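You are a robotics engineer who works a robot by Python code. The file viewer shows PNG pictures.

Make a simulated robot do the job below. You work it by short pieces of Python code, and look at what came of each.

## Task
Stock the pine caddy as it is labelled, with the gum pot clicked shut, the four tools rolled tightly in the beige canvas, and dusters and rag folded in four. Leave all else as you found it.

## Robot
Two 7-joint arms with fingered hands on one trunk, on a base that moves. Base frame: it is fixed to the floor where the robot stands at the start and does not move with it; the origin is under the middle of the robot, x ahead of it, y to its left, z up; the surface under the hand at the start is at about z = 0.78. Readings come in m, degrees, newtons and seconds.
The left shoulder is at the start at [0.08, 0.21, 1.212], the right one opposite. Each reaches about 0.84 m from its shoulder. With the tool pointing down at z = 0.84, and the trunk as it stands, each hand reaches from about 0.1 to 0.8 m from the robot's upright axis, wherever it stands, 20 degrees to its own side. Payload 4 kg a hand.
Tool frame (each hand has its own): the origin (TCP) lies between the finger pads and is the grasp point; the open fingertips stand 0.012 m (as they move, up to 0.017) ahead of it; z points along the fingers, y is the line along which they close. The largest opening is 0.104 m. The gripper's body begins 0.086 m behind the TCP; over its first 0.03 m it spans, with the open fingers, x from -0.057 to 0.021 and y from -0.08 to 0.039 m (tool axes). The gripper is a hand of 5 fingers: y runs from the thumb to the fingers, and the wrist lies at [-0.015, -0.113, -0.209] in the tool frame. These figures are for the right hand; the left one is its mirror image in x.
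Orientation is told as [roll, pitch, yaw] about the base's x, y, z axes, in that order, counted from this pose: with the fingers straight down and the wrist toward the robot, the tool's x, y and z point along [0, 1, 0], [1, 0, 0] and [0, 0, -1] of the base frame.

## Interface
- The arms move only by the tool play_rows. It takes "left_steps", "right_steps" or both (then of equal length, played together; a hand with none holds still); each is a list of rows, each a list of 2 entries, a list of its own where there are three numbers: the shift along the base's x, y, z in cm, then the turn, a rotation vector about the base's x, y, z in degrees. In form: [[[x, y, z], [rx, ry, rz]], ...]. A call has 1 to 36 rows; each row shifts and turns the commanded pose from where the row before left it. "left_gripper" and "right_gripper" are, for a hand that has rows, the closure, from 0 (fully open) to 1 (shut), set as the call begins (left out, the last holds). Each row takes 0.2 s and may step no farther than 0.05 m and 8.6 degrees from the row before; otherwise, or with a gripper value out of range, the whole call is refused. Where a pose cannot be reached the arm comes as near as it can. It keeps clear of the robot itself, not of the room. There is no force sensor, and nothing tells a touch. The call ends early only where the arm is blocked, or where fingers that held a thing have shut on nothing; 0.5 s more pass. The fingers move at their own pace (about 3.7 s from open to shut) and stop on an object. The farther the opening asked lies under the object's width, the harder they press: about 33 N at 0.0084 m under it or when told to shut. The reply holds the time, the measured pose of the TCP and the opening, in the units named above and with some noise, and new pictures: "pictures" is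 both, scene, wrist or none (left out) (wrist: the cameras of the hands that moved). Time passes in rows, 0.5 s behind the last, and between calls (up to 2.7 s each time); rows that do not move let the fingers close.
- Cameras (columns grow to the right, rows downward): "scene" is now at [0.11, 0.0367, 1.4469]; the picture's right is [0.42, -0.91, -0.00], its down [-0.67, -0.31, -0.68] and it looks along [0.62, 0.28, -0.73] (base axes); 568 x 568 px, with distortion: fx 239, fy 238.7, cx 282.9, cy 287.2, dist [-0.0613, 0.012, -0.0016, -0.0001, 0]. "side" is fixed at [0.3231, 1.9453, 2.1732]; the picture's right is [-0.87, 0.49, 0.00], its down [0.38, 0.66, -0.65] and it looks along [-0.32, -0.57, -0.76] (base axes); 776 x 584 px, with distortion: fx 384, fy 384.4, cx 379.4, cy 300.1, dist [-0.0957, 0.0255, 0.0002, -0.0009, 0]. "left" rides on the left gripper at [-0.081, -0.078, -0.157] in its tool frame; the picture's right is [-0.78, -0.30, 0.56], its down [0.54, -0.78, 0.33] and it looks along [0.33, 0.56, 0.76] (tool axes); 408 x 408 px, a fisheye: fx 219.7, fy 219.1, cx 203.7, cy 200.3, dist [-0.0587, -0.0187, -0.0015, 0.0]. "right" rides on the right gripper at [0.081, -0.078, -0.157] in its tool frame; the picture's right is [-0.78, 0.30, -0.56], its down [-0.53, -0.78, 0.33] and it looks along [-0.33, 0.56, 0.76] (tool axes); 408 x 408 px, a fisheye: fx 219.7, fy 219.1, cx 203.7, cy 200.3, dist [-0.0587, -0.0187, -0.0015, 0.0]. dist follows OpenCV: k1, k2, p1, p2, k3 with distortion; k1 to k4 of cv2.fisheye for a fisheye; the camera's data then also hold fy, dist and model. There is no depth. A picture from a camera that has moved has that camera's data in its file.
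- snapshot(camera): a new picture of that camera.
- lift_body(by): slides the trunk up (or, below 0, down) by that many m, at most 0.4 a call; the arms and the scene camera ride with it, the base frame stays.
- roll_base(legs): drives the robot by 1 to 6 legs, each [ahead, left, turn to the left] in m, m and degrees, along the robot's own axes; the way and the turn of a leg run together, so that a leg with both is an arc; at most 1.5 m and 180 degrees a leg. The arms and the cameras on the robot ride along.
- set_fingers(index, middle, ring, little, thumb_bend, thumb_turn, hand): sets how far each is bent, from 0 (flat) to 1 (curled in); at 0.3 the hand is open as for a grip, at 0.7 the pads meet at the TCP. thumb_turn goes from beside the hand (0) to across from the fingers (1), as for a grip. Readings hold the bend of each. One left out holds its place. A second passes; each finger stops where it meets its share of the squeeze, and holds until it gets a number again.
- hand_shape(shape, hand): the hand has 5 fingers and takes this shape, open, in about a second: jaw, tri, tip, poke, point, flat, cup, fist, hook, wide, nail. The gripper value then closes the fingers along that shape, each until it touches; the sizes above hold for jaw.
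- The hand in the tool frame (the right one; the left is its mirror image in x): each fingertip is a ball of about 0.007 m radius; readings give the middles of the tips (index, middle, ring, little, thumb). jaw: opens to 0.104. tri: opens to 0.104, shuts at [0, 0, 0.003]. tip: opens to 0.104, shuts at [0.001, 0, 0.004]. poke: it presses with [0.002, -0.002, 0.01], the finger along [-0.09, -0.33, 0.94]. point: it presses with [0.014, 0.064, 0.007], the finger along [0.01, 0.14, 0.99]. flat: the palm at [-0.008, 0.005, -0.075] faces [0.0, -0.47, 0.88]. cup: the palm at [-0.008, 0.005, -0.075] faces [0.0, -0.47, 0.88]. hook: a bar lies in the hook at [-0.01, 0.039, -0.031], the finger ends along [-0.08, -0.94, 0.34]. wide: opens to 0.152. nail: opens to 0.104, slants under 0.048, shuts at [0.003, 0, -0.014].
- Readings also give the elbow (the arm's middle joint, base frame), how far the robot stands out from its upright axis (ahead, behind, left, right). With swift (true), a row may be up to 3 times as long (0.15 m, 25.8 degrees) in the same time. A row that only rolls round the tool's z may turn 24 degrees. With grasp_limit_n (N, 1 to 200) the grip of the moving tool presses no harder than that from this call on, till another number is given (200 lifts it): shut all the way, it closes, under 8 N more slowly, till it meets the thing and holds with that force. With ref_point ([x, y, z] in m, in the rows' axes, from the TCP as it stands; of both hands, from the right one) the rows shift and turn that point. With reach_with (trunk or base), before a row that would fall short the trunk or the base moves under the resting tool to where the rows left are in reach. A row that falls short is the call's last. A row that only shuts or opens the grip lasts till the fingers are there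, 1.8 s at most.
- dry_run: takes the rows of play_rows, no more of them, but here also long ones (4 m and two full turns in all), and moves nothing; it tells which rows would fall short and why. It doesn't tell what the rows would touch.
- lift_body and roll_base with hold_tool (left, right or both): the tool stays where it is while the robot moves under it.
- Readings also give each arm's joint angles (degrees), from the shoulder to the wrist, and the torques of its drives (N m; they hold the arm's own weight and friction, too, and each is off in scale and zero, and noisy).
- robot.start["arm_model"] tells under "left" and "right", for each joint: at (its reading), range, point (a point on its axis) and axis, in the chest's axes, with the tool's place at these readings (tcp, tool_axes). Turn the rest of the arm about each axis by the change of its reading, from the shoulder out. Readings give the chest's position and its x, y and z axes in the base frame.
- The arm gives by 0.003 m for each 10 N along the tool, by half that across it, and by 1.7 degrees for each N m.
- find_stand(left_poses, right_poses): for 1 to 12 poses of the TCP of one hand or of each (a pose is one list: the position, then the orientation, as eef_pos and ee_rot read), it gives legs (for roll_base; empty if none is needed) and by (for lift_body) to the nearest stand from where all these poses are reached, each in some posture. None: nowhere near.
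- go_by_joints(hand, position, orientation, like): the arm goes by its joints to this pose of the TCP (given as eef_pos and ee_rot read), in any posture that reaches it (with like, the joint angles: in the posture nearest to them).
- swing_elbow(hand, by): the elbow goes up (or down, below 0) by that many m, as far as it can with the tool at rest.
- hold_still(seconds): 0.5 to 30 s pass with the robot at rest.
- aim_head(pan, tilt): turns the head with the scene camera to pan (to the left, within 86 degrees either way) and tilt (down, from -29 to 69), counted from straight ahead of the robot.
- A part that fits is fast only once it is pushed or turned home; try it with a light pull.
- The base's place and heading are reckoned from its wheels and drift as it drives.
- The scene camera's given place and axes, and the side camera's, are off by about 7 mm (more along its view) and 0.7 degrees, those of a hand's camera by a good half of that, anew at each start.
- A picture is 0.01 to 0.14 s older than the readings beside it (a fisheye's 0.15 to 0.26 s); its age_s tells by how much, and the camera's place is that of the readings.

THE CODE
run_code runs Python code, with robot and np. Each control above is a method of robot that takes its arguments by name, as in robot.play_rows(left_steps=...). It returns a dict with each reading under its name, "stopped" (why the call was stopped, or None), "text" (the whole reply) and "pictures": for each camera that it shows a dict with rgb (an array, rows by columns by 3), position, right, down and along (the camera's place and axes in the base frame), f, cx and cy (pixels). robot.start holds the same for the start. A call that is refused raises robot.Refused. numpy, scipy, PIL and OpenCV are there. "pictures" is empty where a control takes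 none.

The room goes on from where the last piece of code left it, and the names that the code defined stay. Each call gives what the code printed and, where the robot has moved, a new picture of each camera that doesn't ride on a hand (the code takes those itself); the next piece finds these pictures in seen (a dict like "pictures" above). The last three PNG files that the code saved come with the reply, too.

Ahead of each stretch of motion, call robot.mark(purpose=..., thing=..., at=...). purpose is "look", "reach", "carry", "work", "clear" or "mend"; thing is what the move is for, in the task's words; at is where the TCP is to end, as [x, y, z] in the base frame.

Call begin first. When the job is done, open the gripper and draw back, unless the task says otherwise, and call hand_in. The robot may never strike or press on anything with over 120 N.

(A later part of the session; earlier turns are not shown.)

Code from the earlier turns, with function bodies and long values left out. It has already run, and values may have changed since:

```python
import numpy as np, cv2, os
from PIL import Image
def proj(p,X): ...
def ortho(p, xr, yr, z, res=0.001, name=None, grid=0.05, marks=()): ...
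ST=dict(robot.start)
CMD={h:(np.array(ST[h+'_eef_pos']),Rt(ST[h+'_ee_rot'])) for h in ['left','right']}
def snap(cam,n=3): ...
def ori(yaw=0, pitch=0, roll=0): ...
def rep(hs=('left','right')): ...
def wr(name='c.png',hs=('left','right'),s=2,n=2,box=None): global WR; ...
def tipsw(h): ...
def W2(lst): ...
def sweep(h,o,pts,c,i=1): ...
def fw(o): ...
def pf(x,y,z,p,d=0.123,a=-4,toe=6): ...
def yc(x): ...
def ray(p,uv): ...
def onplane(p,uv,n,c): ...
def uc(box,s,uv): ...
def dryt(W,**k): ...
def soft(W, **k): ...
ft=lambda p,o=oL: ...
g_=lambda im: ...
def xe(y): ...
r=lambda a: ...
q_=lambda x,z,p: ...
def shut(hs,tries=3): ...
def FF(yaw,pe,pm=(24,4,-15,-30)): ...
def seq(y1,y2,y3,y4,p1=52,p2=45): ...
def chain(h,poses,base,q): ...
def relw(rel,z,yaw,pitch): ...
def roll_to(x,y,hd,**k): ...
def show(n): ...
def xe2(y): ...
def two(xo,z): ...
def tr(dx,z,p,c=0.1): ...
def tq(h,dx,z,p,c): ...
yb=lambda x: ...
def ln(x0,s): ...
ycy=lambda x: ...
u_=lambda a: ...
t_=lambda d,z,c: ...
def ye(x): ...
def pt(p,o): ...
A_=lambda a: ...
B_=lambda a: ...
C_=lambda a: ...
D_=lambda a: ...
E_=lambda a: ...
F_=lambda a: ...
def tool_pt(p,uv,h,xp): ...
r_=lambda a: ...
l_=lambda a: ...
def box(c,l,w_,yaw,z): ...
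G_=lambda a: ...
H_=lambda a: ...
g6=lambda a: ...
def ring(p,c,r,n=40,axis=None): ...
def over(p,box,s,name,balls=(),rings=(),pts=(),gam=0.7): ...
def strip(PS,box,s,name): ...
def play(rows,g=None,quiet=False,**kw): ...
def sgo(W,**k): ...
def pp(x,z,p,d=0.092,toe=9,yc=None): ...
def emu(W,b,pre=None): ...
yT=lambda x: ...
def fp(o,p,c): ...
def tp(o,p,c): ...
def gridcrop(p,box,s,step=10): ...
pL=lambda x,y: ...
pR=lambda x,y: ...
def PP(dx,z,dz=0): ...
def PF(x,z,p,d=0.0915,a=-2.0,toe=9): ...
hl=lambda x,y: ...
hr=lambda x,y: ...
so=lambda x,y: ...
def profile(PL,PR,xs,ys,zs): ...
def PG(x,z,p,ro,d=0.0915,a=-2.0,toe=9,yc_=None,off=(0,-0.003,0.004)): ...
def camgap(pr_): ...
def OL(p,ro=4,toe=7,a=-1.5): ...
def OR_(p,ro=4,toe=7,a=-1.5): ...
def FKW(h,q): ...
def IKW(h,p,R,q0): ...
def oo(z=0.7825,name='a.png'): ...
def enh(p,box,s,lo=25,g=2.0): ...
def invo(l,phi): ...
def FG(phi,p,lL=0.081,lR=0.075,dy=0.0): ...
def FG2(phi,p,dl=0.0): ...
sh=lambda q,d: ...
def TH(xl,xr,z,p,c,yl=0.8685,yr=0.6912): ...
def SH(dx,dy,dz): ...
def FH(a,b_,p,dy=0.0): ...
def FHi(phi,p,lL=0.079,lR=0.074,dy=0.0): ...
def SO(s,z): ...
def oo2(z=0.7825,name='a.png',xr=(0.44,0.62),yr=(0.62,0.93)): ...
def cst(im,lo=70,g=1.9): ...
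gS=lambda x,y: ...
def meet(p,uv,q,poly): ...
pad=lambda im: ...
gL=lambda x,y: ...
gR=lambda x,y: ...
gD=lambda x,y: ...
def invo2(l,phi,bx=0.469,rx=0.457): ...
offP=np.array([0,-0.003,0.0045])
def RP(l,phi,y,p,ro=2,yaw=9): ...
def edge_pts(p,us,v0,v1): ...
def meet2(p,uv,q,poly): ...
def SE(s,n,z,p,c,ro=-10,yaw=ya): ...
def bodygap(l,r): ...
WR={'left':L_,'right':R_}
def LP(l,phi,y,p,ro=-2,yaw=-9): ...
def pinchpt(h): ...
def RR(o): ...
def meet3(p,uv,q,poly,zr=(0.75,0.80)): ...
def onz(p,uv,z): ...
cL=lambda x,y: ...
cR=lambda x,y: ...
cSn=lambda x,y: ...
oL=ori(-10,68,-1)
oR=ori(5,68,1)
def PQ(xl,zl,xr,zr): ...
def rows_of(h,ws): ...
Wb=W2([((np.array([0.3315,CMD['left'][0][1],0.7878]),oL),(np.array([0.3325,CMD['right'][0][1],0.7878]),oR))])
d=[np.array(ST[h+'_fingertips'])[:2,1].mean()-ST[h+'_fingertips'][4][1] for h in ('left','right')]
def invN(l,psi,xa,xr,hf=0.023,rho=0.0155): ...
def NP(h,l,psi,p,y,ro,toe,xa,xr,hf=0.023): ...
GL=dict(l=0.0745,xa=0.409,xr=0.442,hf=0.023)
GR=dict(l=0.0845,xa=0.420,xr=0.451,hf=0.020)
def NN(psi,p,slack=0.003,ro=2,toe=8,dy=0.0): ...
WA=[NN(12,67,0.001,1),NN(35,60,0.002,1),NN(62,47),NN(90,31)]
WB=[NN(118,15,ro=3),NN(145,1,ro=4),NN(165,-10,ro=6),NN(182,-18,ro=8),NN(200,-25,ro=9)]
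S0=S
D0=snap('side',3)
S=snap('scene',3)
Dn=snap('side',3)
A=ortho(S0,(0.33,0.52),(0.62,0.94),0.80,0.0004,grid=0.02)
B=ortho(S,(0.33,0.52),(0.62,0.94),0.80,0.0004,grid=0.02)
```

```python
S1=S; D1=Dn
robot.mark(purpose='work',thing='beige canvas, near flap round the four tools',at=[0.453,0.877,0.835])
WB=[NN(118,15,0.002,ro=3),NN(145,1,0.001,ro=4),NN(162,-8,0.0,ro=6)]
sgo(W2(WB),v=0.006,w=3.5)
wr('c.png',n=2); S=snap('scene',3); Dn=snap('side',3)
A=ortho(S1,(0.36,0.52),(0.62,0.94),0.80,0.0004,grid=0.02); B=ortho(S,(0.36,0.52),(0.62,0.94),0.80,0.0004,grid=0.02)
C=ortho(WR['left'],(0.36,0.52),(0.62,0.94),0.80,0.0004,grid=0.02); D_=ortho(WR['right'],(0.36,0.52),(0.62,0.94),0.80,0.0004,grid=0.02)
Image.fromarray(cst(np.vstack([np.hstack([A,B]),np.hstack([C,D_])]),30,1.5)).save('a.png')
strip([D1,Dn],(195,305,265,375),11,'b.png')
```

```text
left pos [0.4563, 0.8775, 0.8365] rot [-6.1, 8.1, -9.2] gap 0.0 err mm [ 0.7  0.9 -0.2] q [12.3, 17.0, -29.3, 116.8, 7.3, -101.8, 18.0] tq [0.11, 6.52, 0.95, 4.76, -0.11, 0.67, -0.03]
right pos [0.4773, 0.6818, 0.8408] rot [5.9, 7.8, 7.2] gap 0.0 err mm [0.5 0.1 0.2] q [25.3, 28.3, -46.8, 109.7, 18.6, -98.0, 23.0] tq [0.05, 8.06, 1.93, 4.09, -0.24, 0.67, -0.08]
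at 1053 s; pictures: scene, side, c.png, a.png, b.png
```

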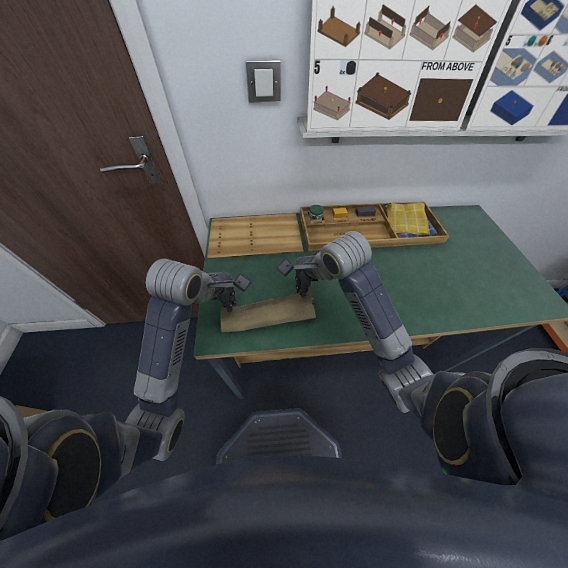

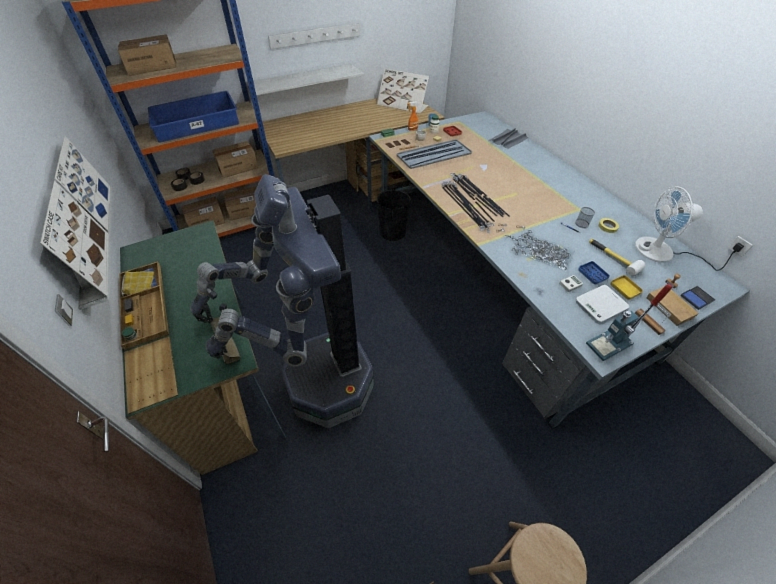

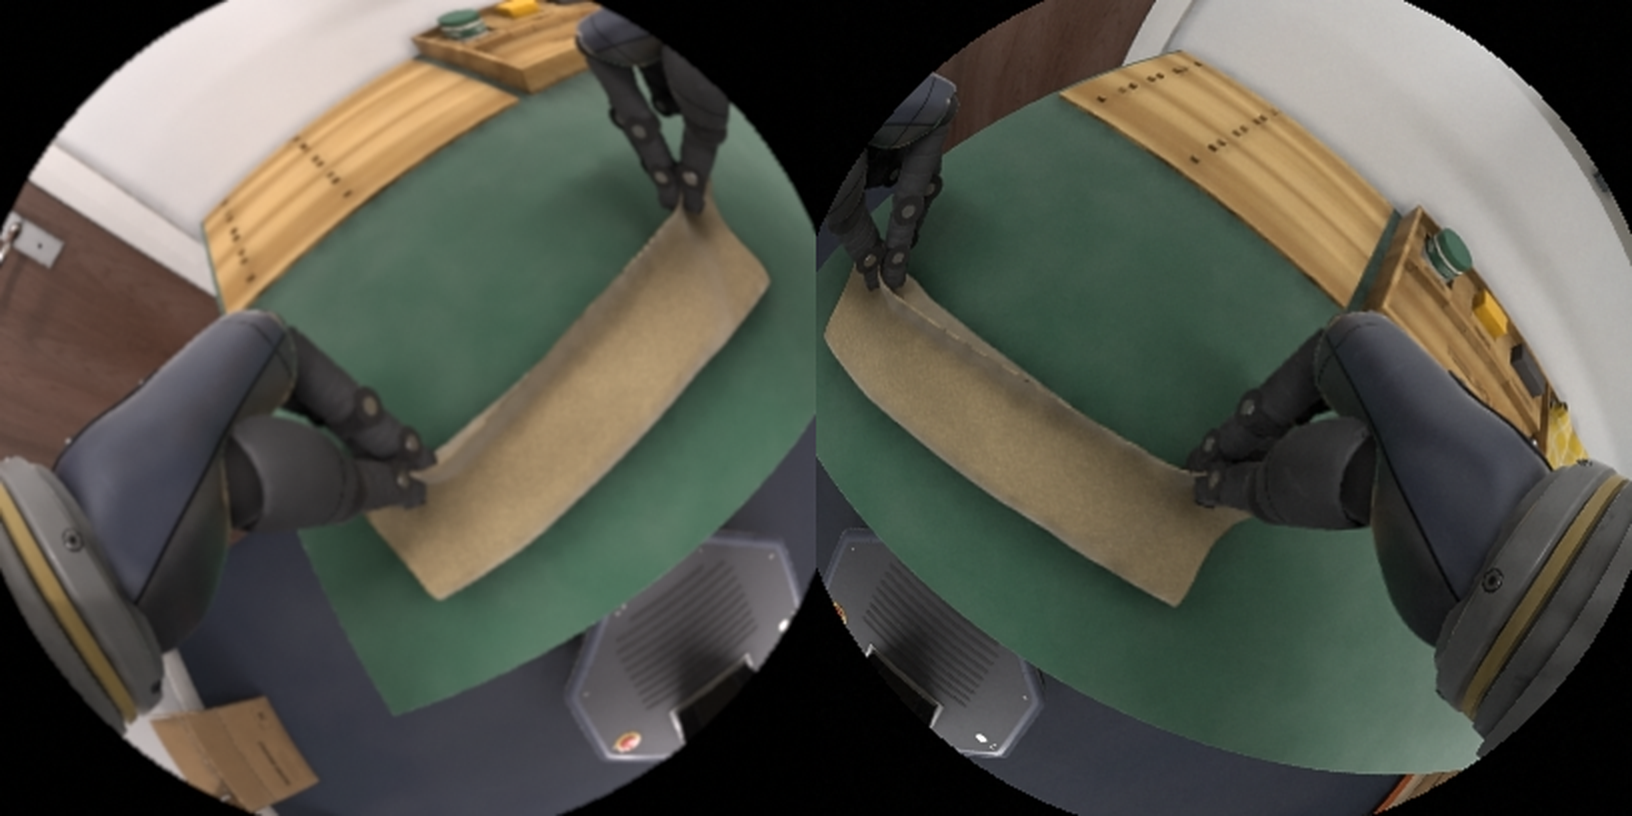

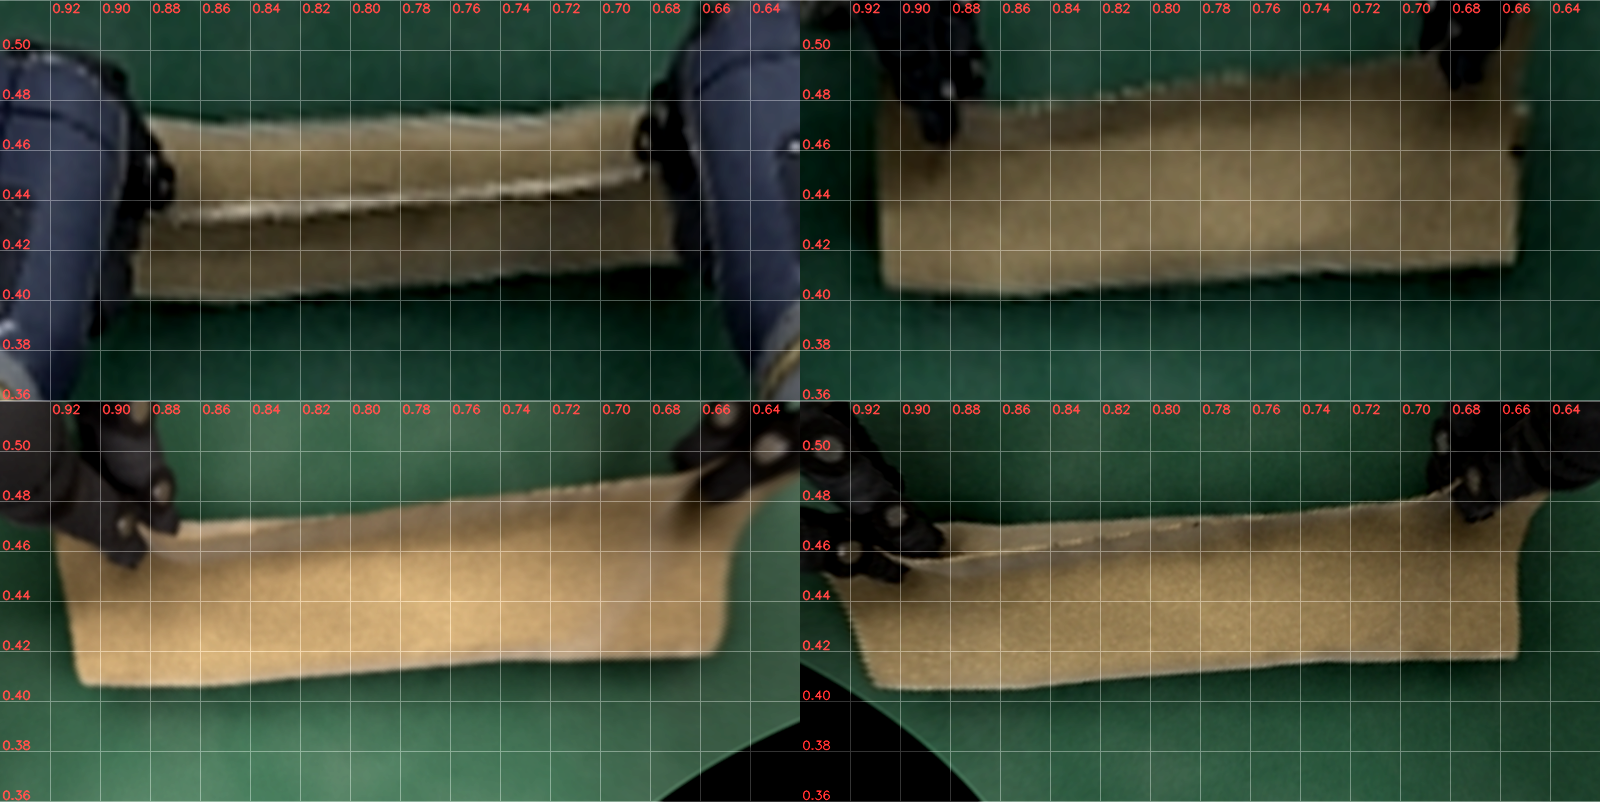

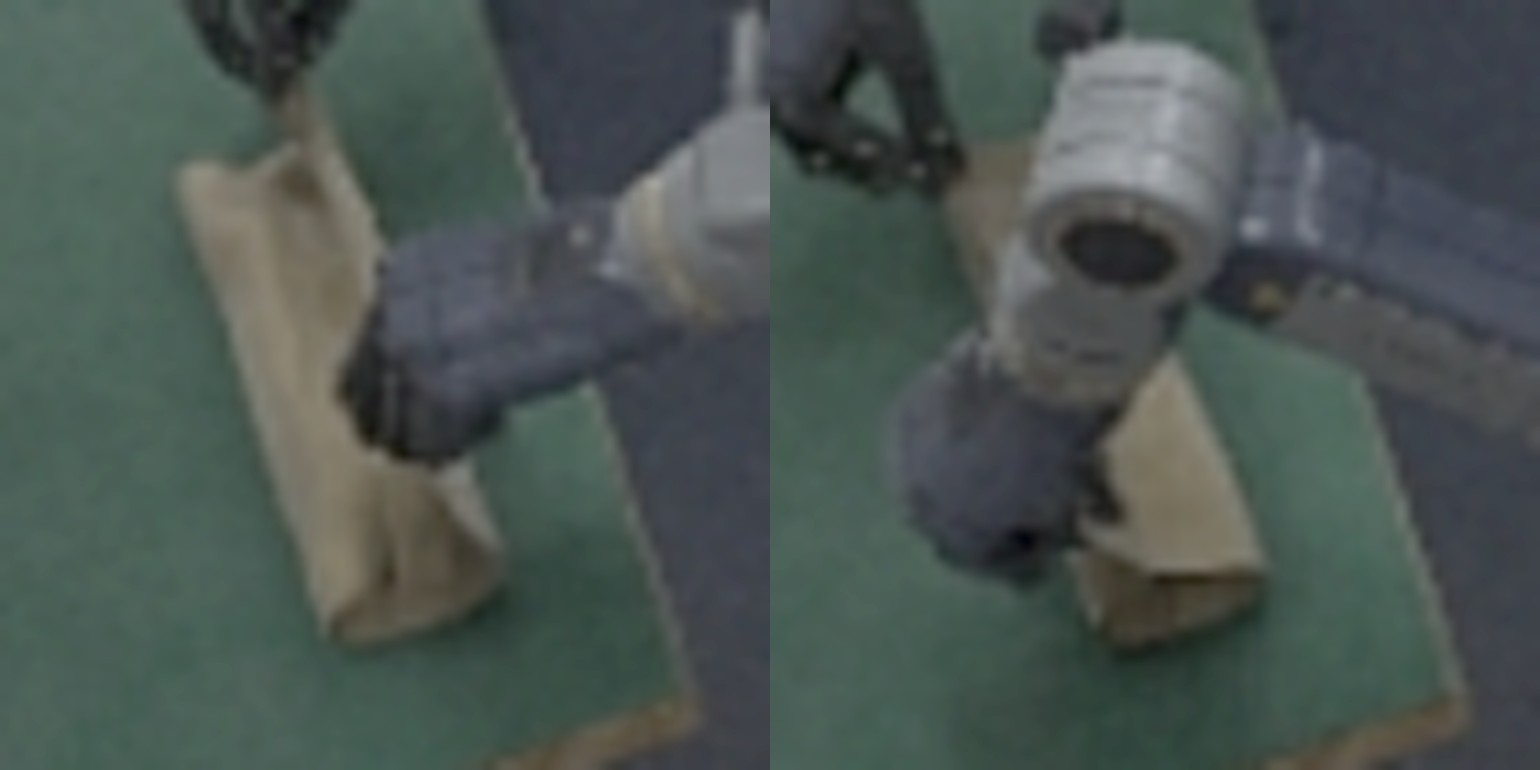

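```python
def NQ(a,b,p,ro=8,toe=8,dy=0.0):
    Rl=ori(-1-toe,p,-ro); R2=ori(-1+toe,p,ro)
    return ((np.array([a[0],0.8767+dy,a[1]])-Rl@offP,Rl),(np.array([b[0],0.6817-dy,b[1]])-R2@offP,R2))
print(np.round(pinchpt('left'),4),np.round(pinchpt('right'),4))
S2=S; D2=Dn; WR2=WR
robot.mark(purpose='work',thing='beige canvas, drawn tight round the four tools',at=[0.465,0.878,0.83])
sgo(W2([NQ((0.463,0.8265),(0.484,0.828),-17,dy=0.001)]),n=6)
wr('c.png',n=2); S=snap('scene',3); Dn=snap('side',3)
def four(name='a.png'):
    A=ortho(S2,(0.38,0.53),(0.62,0.94),0.80,0.0004,grid=0.02); B=ortho(S,(0.38,0.53),(0.62,0.94),0.80,0.0004,grid=0.02)
    C=ortho(WR['left'],(0.38,0.53),(0.62,0.94),0.80,0.0004,grid=0.02); D_=ortho(WR['right'],(0.38,0.53),(0.62,0.94),0.80,0.0004,grid=0.02)
    Image.fromarray(cst(np.vstack([np.hstack([A,B]),np.hstack([C,D_])]),25,1.5)).save(name)
four(); strip([D2,Dn],(195,305,265,375),11,'b.png')
```

```text
[0.4519 0.8767 0.8327] [0.4732 0.6817 0.8366]
left pos [0.468, 0.8778, 0.8298] rot [-8.3, 17.2, -9.3] gap 0.0 err mm [ 0.8  0.1 -0.1] q [11.0, 24.6, -26.3, 107.3, 14.7, -107.6, 20.2] tq [0.14, 7.98, 1.23, 4.6, -0.13, 0.44, -0.05]
right pos [0.4875, 0.6806, 0.8324] rot [8.2, 17.0, 7.3] gap 0.0 err mm [-0.7  0.   1. ] q [21.5, 34.8, -42.8, 99.6, 26.5, -102.0, 24.6] tq [-0.14, 9.03, 1.94, 3.75, -0.34, 0.54, -0.08]
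at 1055 s; pictures: scene, side, c.png, a.png, b.png
```

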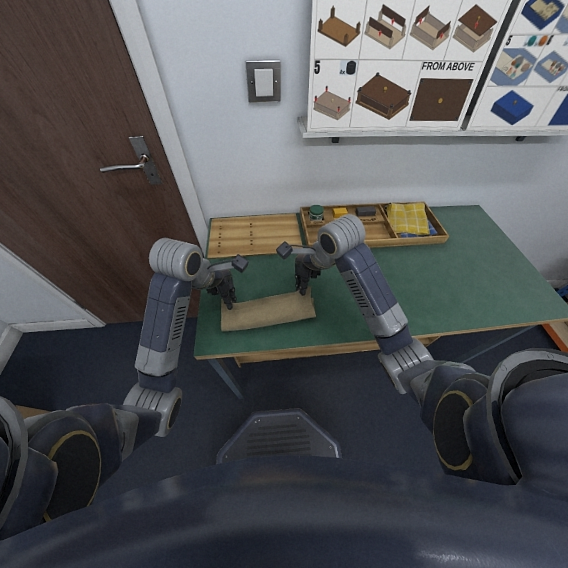

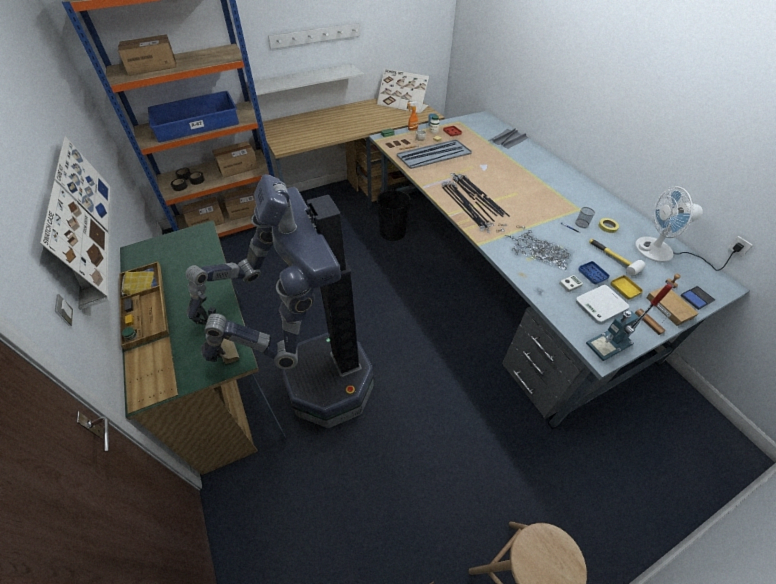

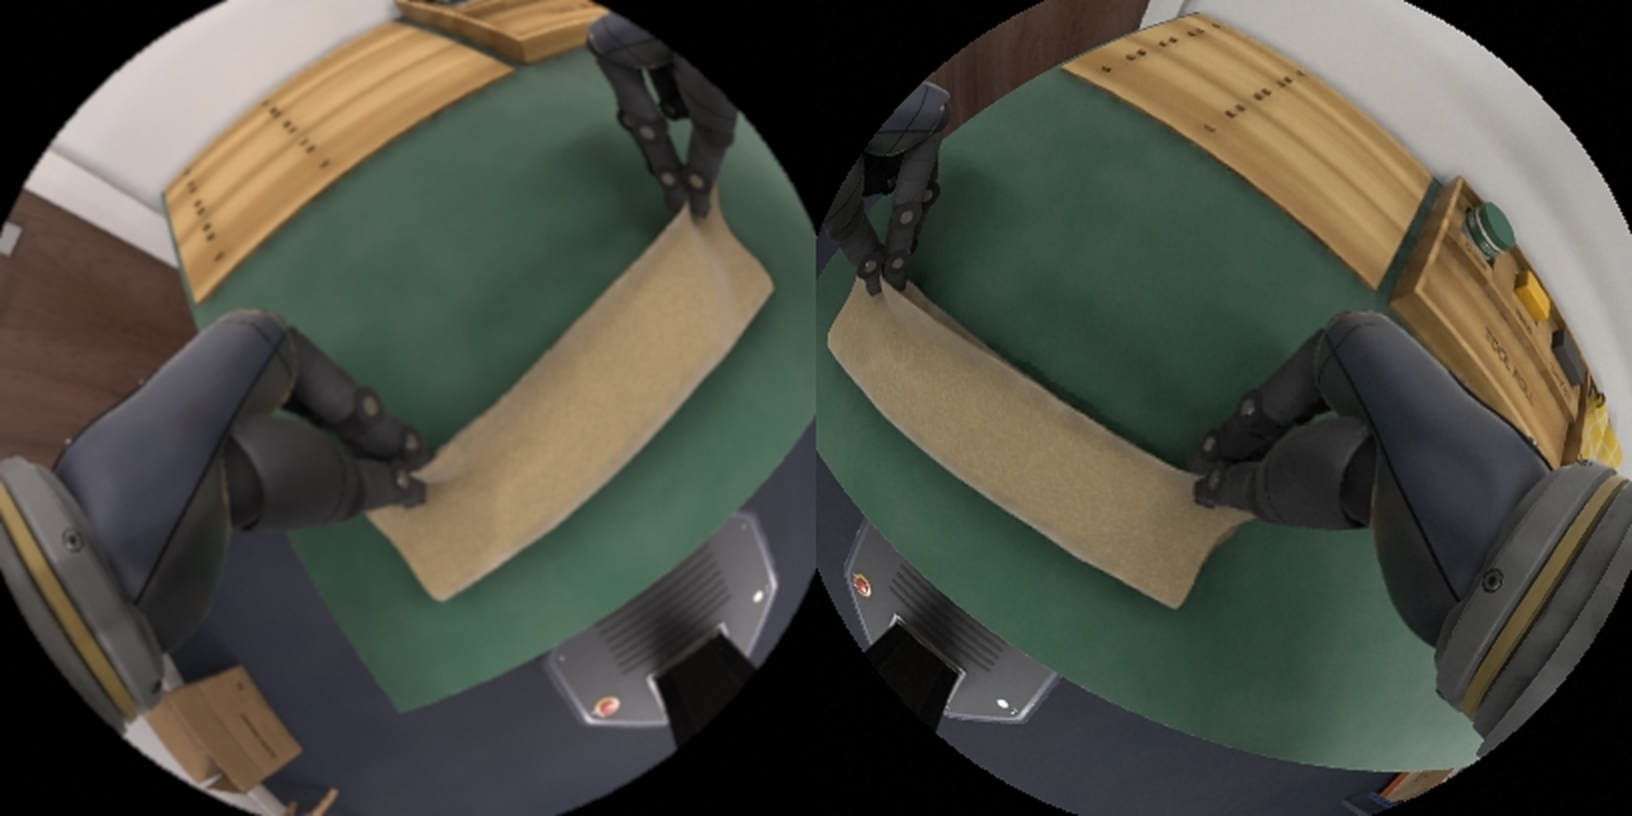

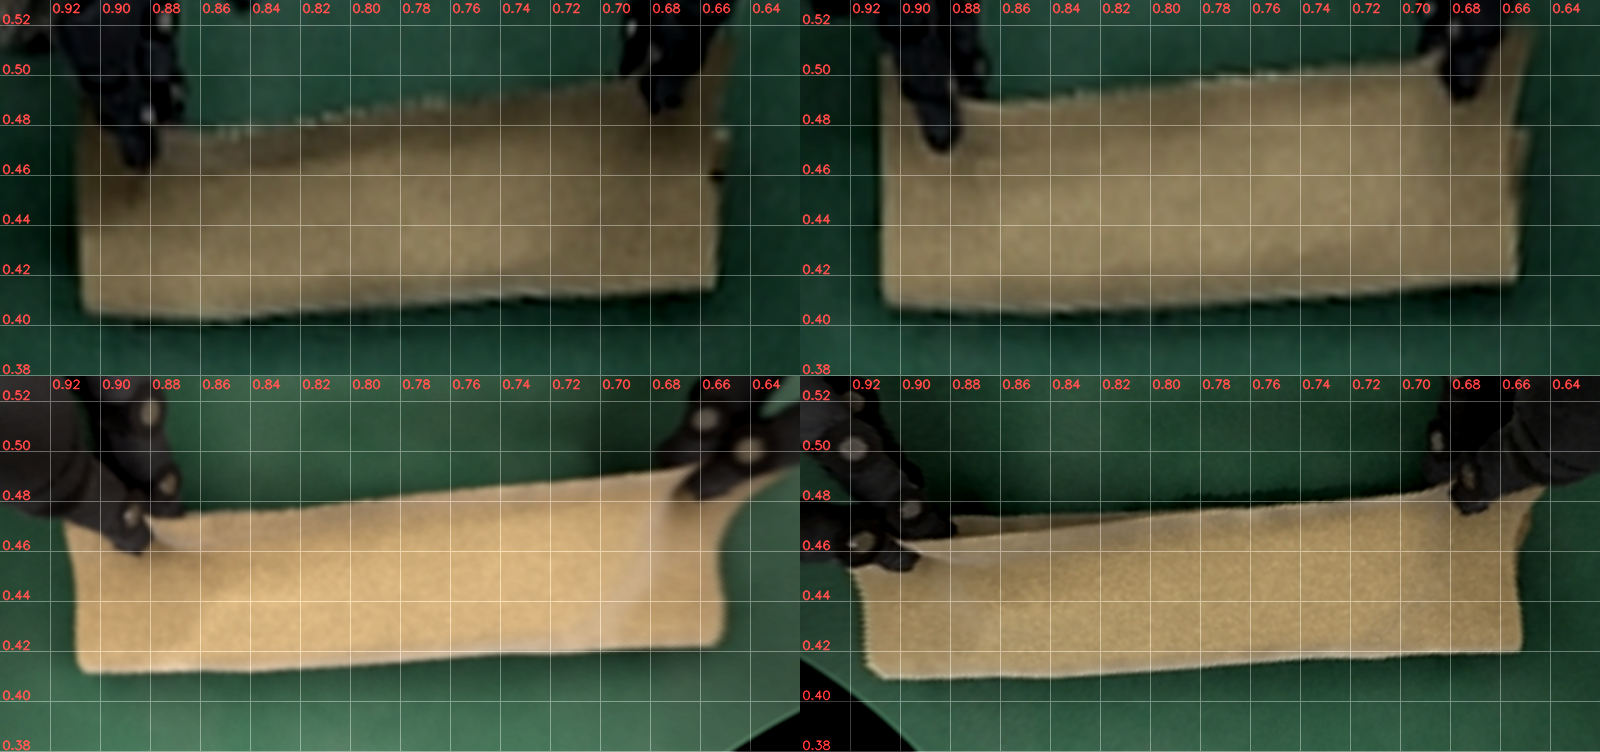

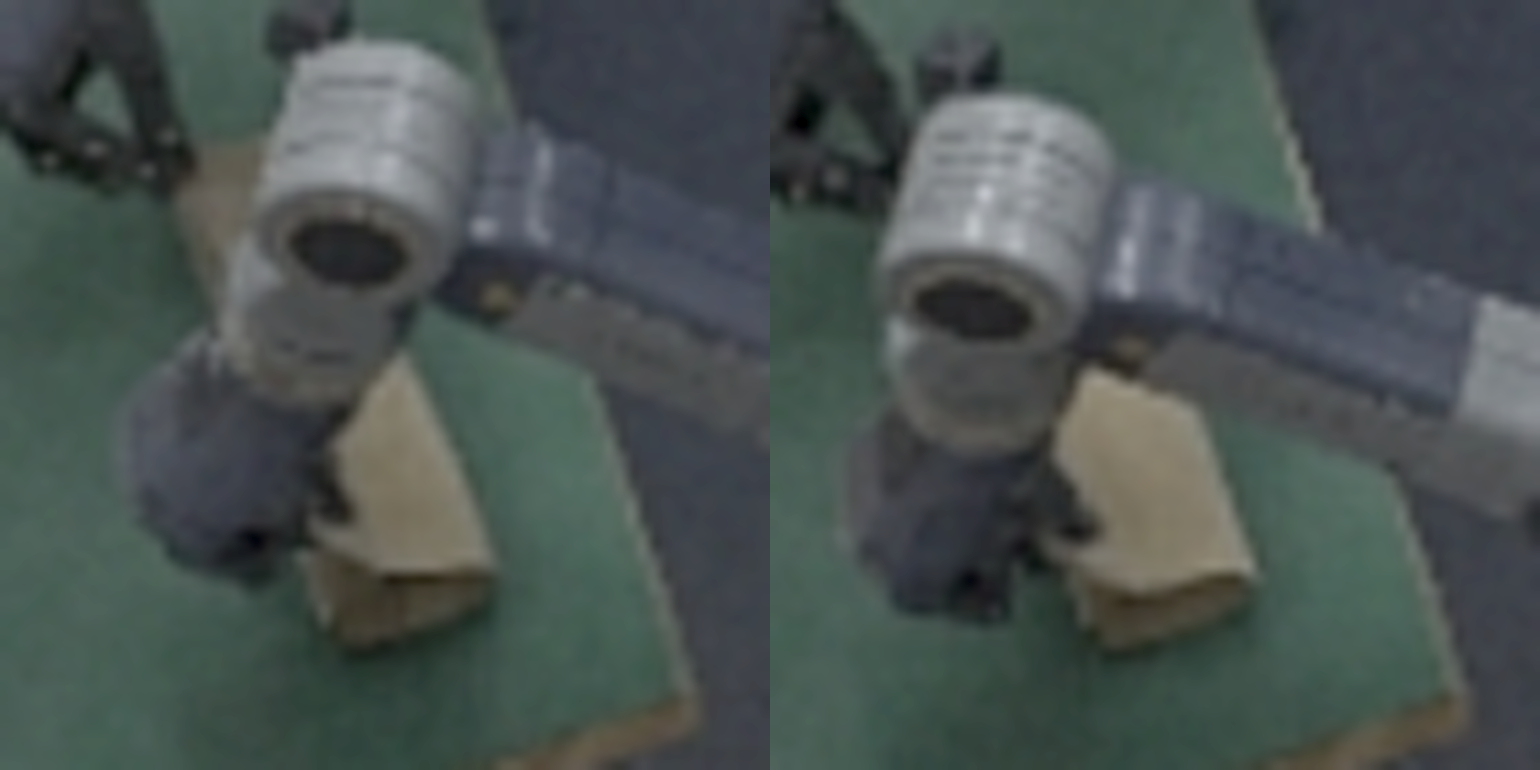

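```python
We=NQ((0.468,0.818),(0.4865,0.814),-23,ro=9,dy=0.001)
sgo(W2([We]),n=6)
robot.mark(purpose='clear',thing='beige canvas, outer flap',at=[0.487,0.878,0.815])
Wo=tuple((p+R@np.array([0,0.0115,0]),R) for p,R in We)
soft(W2([Wo]),g={'left':0.8,'right':0.8},n=4,ease=False,quiet=True)
for h in ('left','right'): print(np.round(tipsw(h)[[0,1,4]],4))
wr('c.png',n=2); S=snap('scene',3); Dn=snap('side',3)
four(); strip([D2,Dn],(195,305,265,375),11,'b.png')
```

```text
left pos [0.4728, 0.8778, 0.8214] rot [-9.0, 23.1, -9.1] gap 0.0 err mm [0.2 0.1 0.5] q [9.9, 28.0, -25.0, 100.8, 17.6, -109.9, 21.2] tq [0.24, 8.88, 1.43, 4.7, -0.16, 0.32, -0.11]
right pos [0.4908, 0.6809, 0.8171] rot [9.1, 22.9, 7.1] gap 0.0 err mm [-0.3  0.4  0.2] q [19.4, 37.0, -41.5, 92.7, 29.2, -103.1, 24.8] tq [0.36, 10.79, 2.28, 3.78, -0.3, 0.25, -0.1]
[[0.4972 0.8651 0.8077]
 [0.4985 0.8821 0.8048]
 [0.465  0.8793 0.821 ]]
[[0.5151 0.6932 0.8036]
 [0.5169 0.6749 0.8015]
 [0.4829 0.68   0.8173]]
at 1058 s; pictures: scene, side, c.png, a.png, b.png
```

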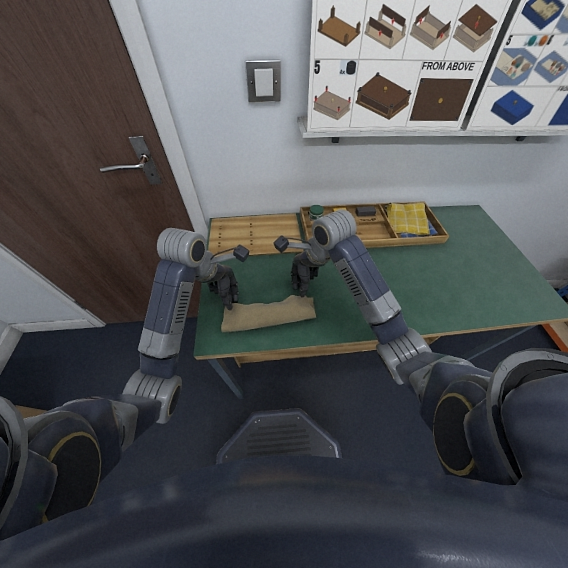

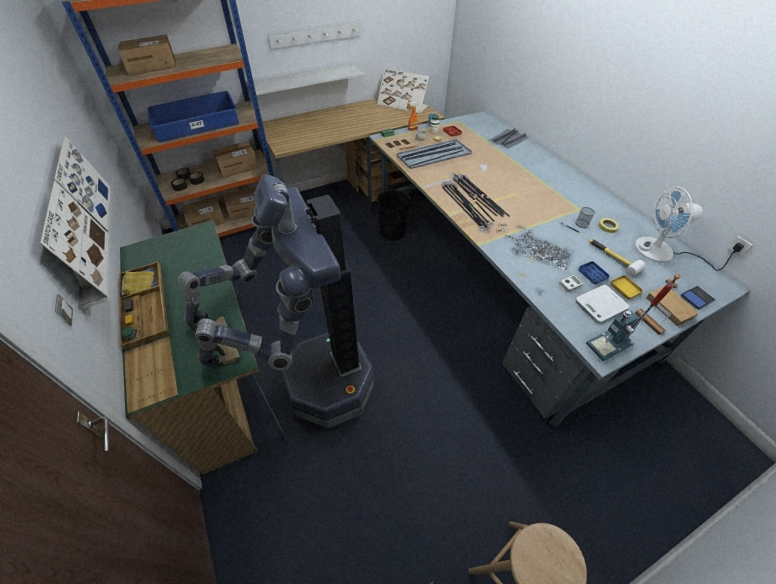

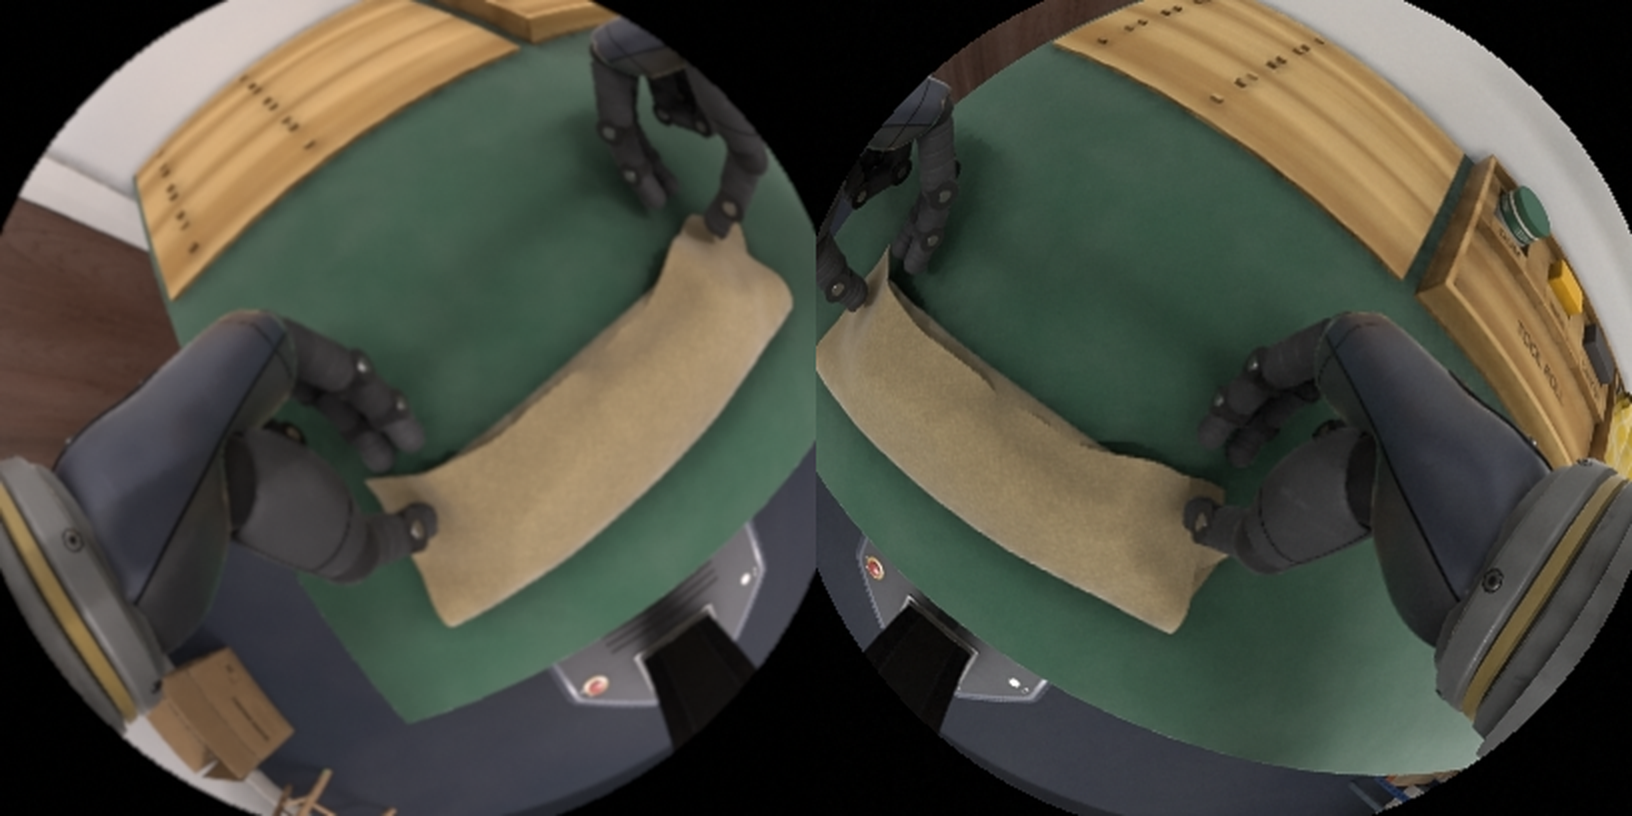

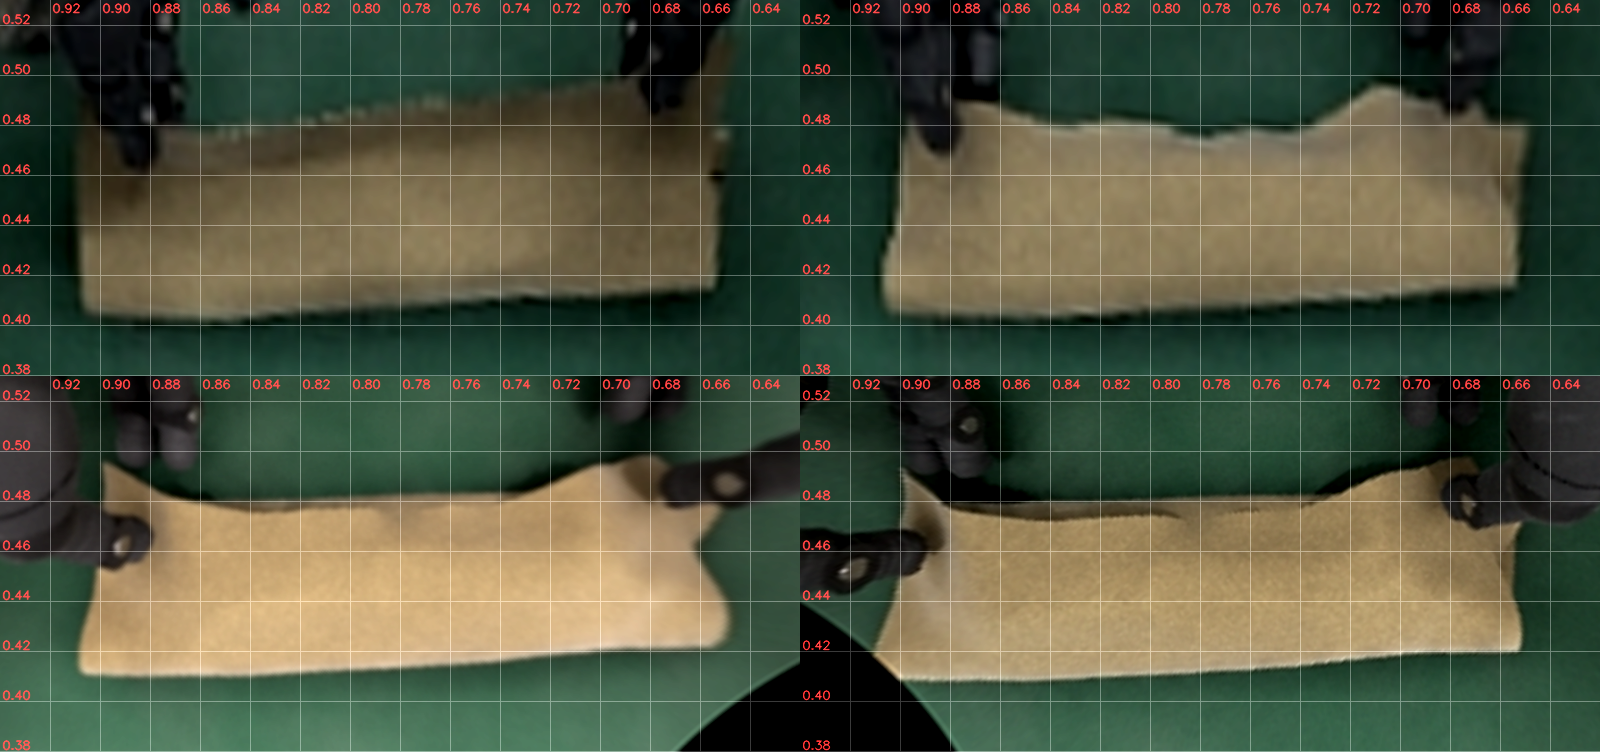

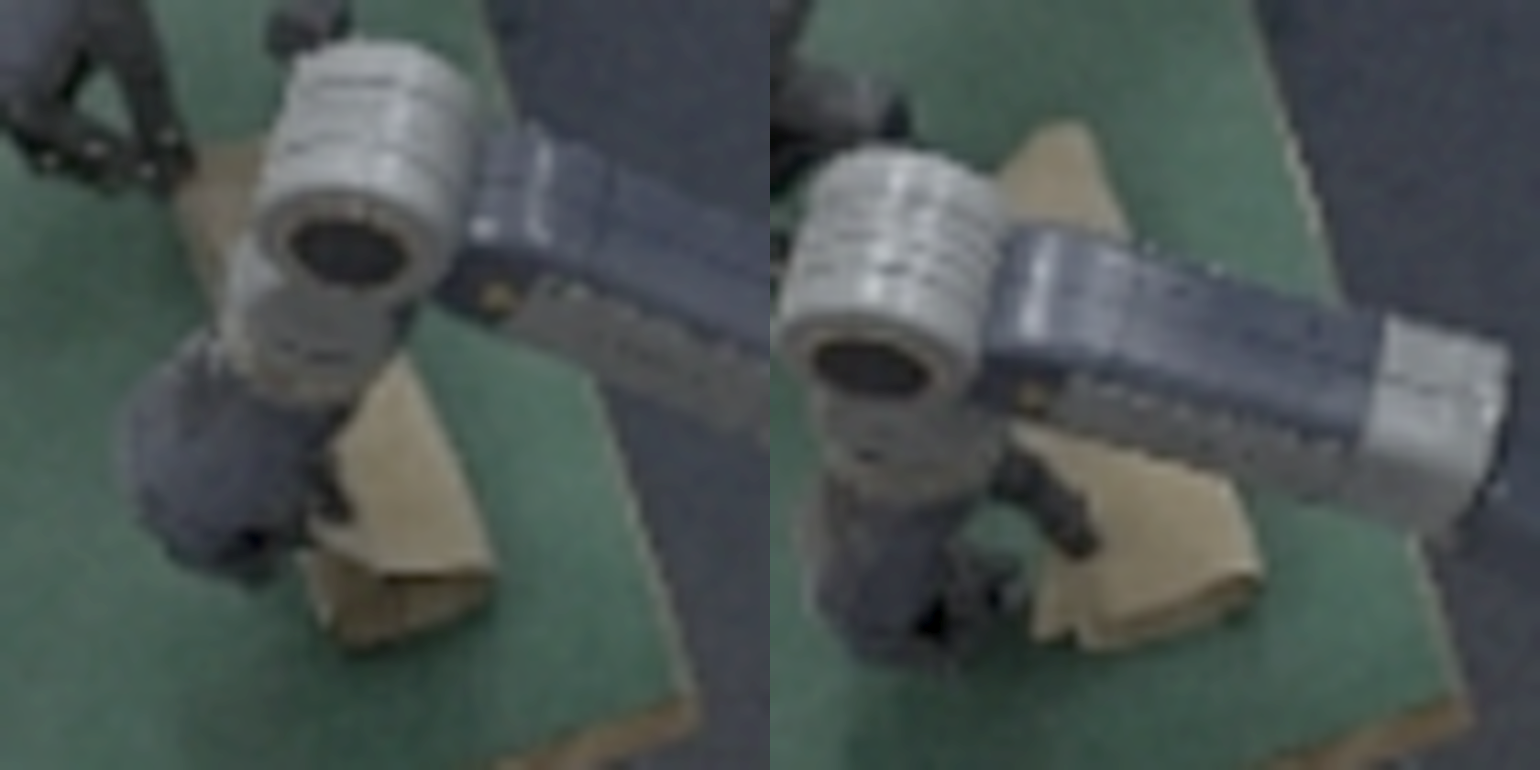

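```python
L_=snap('left',10); R_=snap('right',10)
def hp(p,s1=0.9,s2=3.0):
    g=np.log(np.asarray(p['rgb']).astype(np.float32).mean(2)+5); return cv2.GaussianBlur(g,(0,0),s1)-cv2.GaussianBlur(g,(0,0),s2)
def sweep(PA,PB,xr,yr,zs,wx=0.004,wy=0.02,res=0.0005,dxs=(0,),s=(0.6,1.0)):
    A=hp(PA,s[0]); B=hp(PB,s[1]); A=np.clip(A,-0.02,0.02); B=np.clip(B,-0.02,0.02)
    xs=np.arange(xr[0],xr[1],res); ys=np.arange(yr[0],yr[1],res); Y,X=np.meshgrid(ys,xs); out=[]
    for z in zs:
        W=np.stack([X,Y,np.full_like(X,z)],-1); ua=proj(PA,W).astype(np.float32); a=cv2.remap(A,ua[...,0],ua[...,1],cv2.INTER_LINEAR); best=None
        for dx in dxs:
            ub=proj(PB,W+np.array([dx,0,0])).astype(np.float32); b=cv2.remap(B,ub[...,0],ub[...,1],cv2.INTER_LINEAR)
            f=lambda m:cv2.GaussianBlur(m,(0,0),sigmaX=wy/res/2,sigmaY=wx/res/2)
            c=f(a*b)/np.sqrt(f(a*a)*f(b*b)+1e-12); best=c if best is None else np.maximum(best,c)
        out.append(best)
    return xs,ys,np.array(out)
zs=np.arange(0.775,0.84,0.0005)
xs,ys,C=sweep(L_,R_,(0.40,0.50),(0.70,0.86),zs,dxs=np.arange(-0.003,0.0031,0.0005))
ims=[]
for y in (0.73,0.76,0.79,0.82):
    j=np.argmin(abs(ys-y)); im=np.clip(C[::-1,:,j]*330,0,255).astype(np.uint8); im=cv2.cvtColor(cv2.resize(im,None,fx=4,fy=4),cv2.COLOR_GRAY2RGB)
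    for z in np.arange(0.78,0.84,0.01):
        r=int((zs[-1]-z)/0.0005*4); cv2.putText(im,'%.2f'%z,(0,r+4),0,0.45,(255,80,80),1); cv2.line(im,(40,r),(50,r),(255,80,80),1)
    for x in np.arange(0.41,0.50,0.01): cv2.putText(im,'%.2f'%x,(int((x-0.40)/0.0005*4)-16,14),0,0.45,(255,80,80),1)
    cv2.putText(im,'y=%.2f'%y,(700,40),0,0.6,(80,255,80),1); ims.append(im)
Image.fromarray(np.vstack([np.hstack(ims[:2]),np.hstack(ims[2:])])).save('a.png')
Image.fromarray(np.hstack([enh(L_,(180,100,408,330),4,60,2.2),enh(R_,(0,110,228,340),4,50,2.2)])).save('b.png')
```

```text
at 1058 s; pictures: a.png, b.png
```

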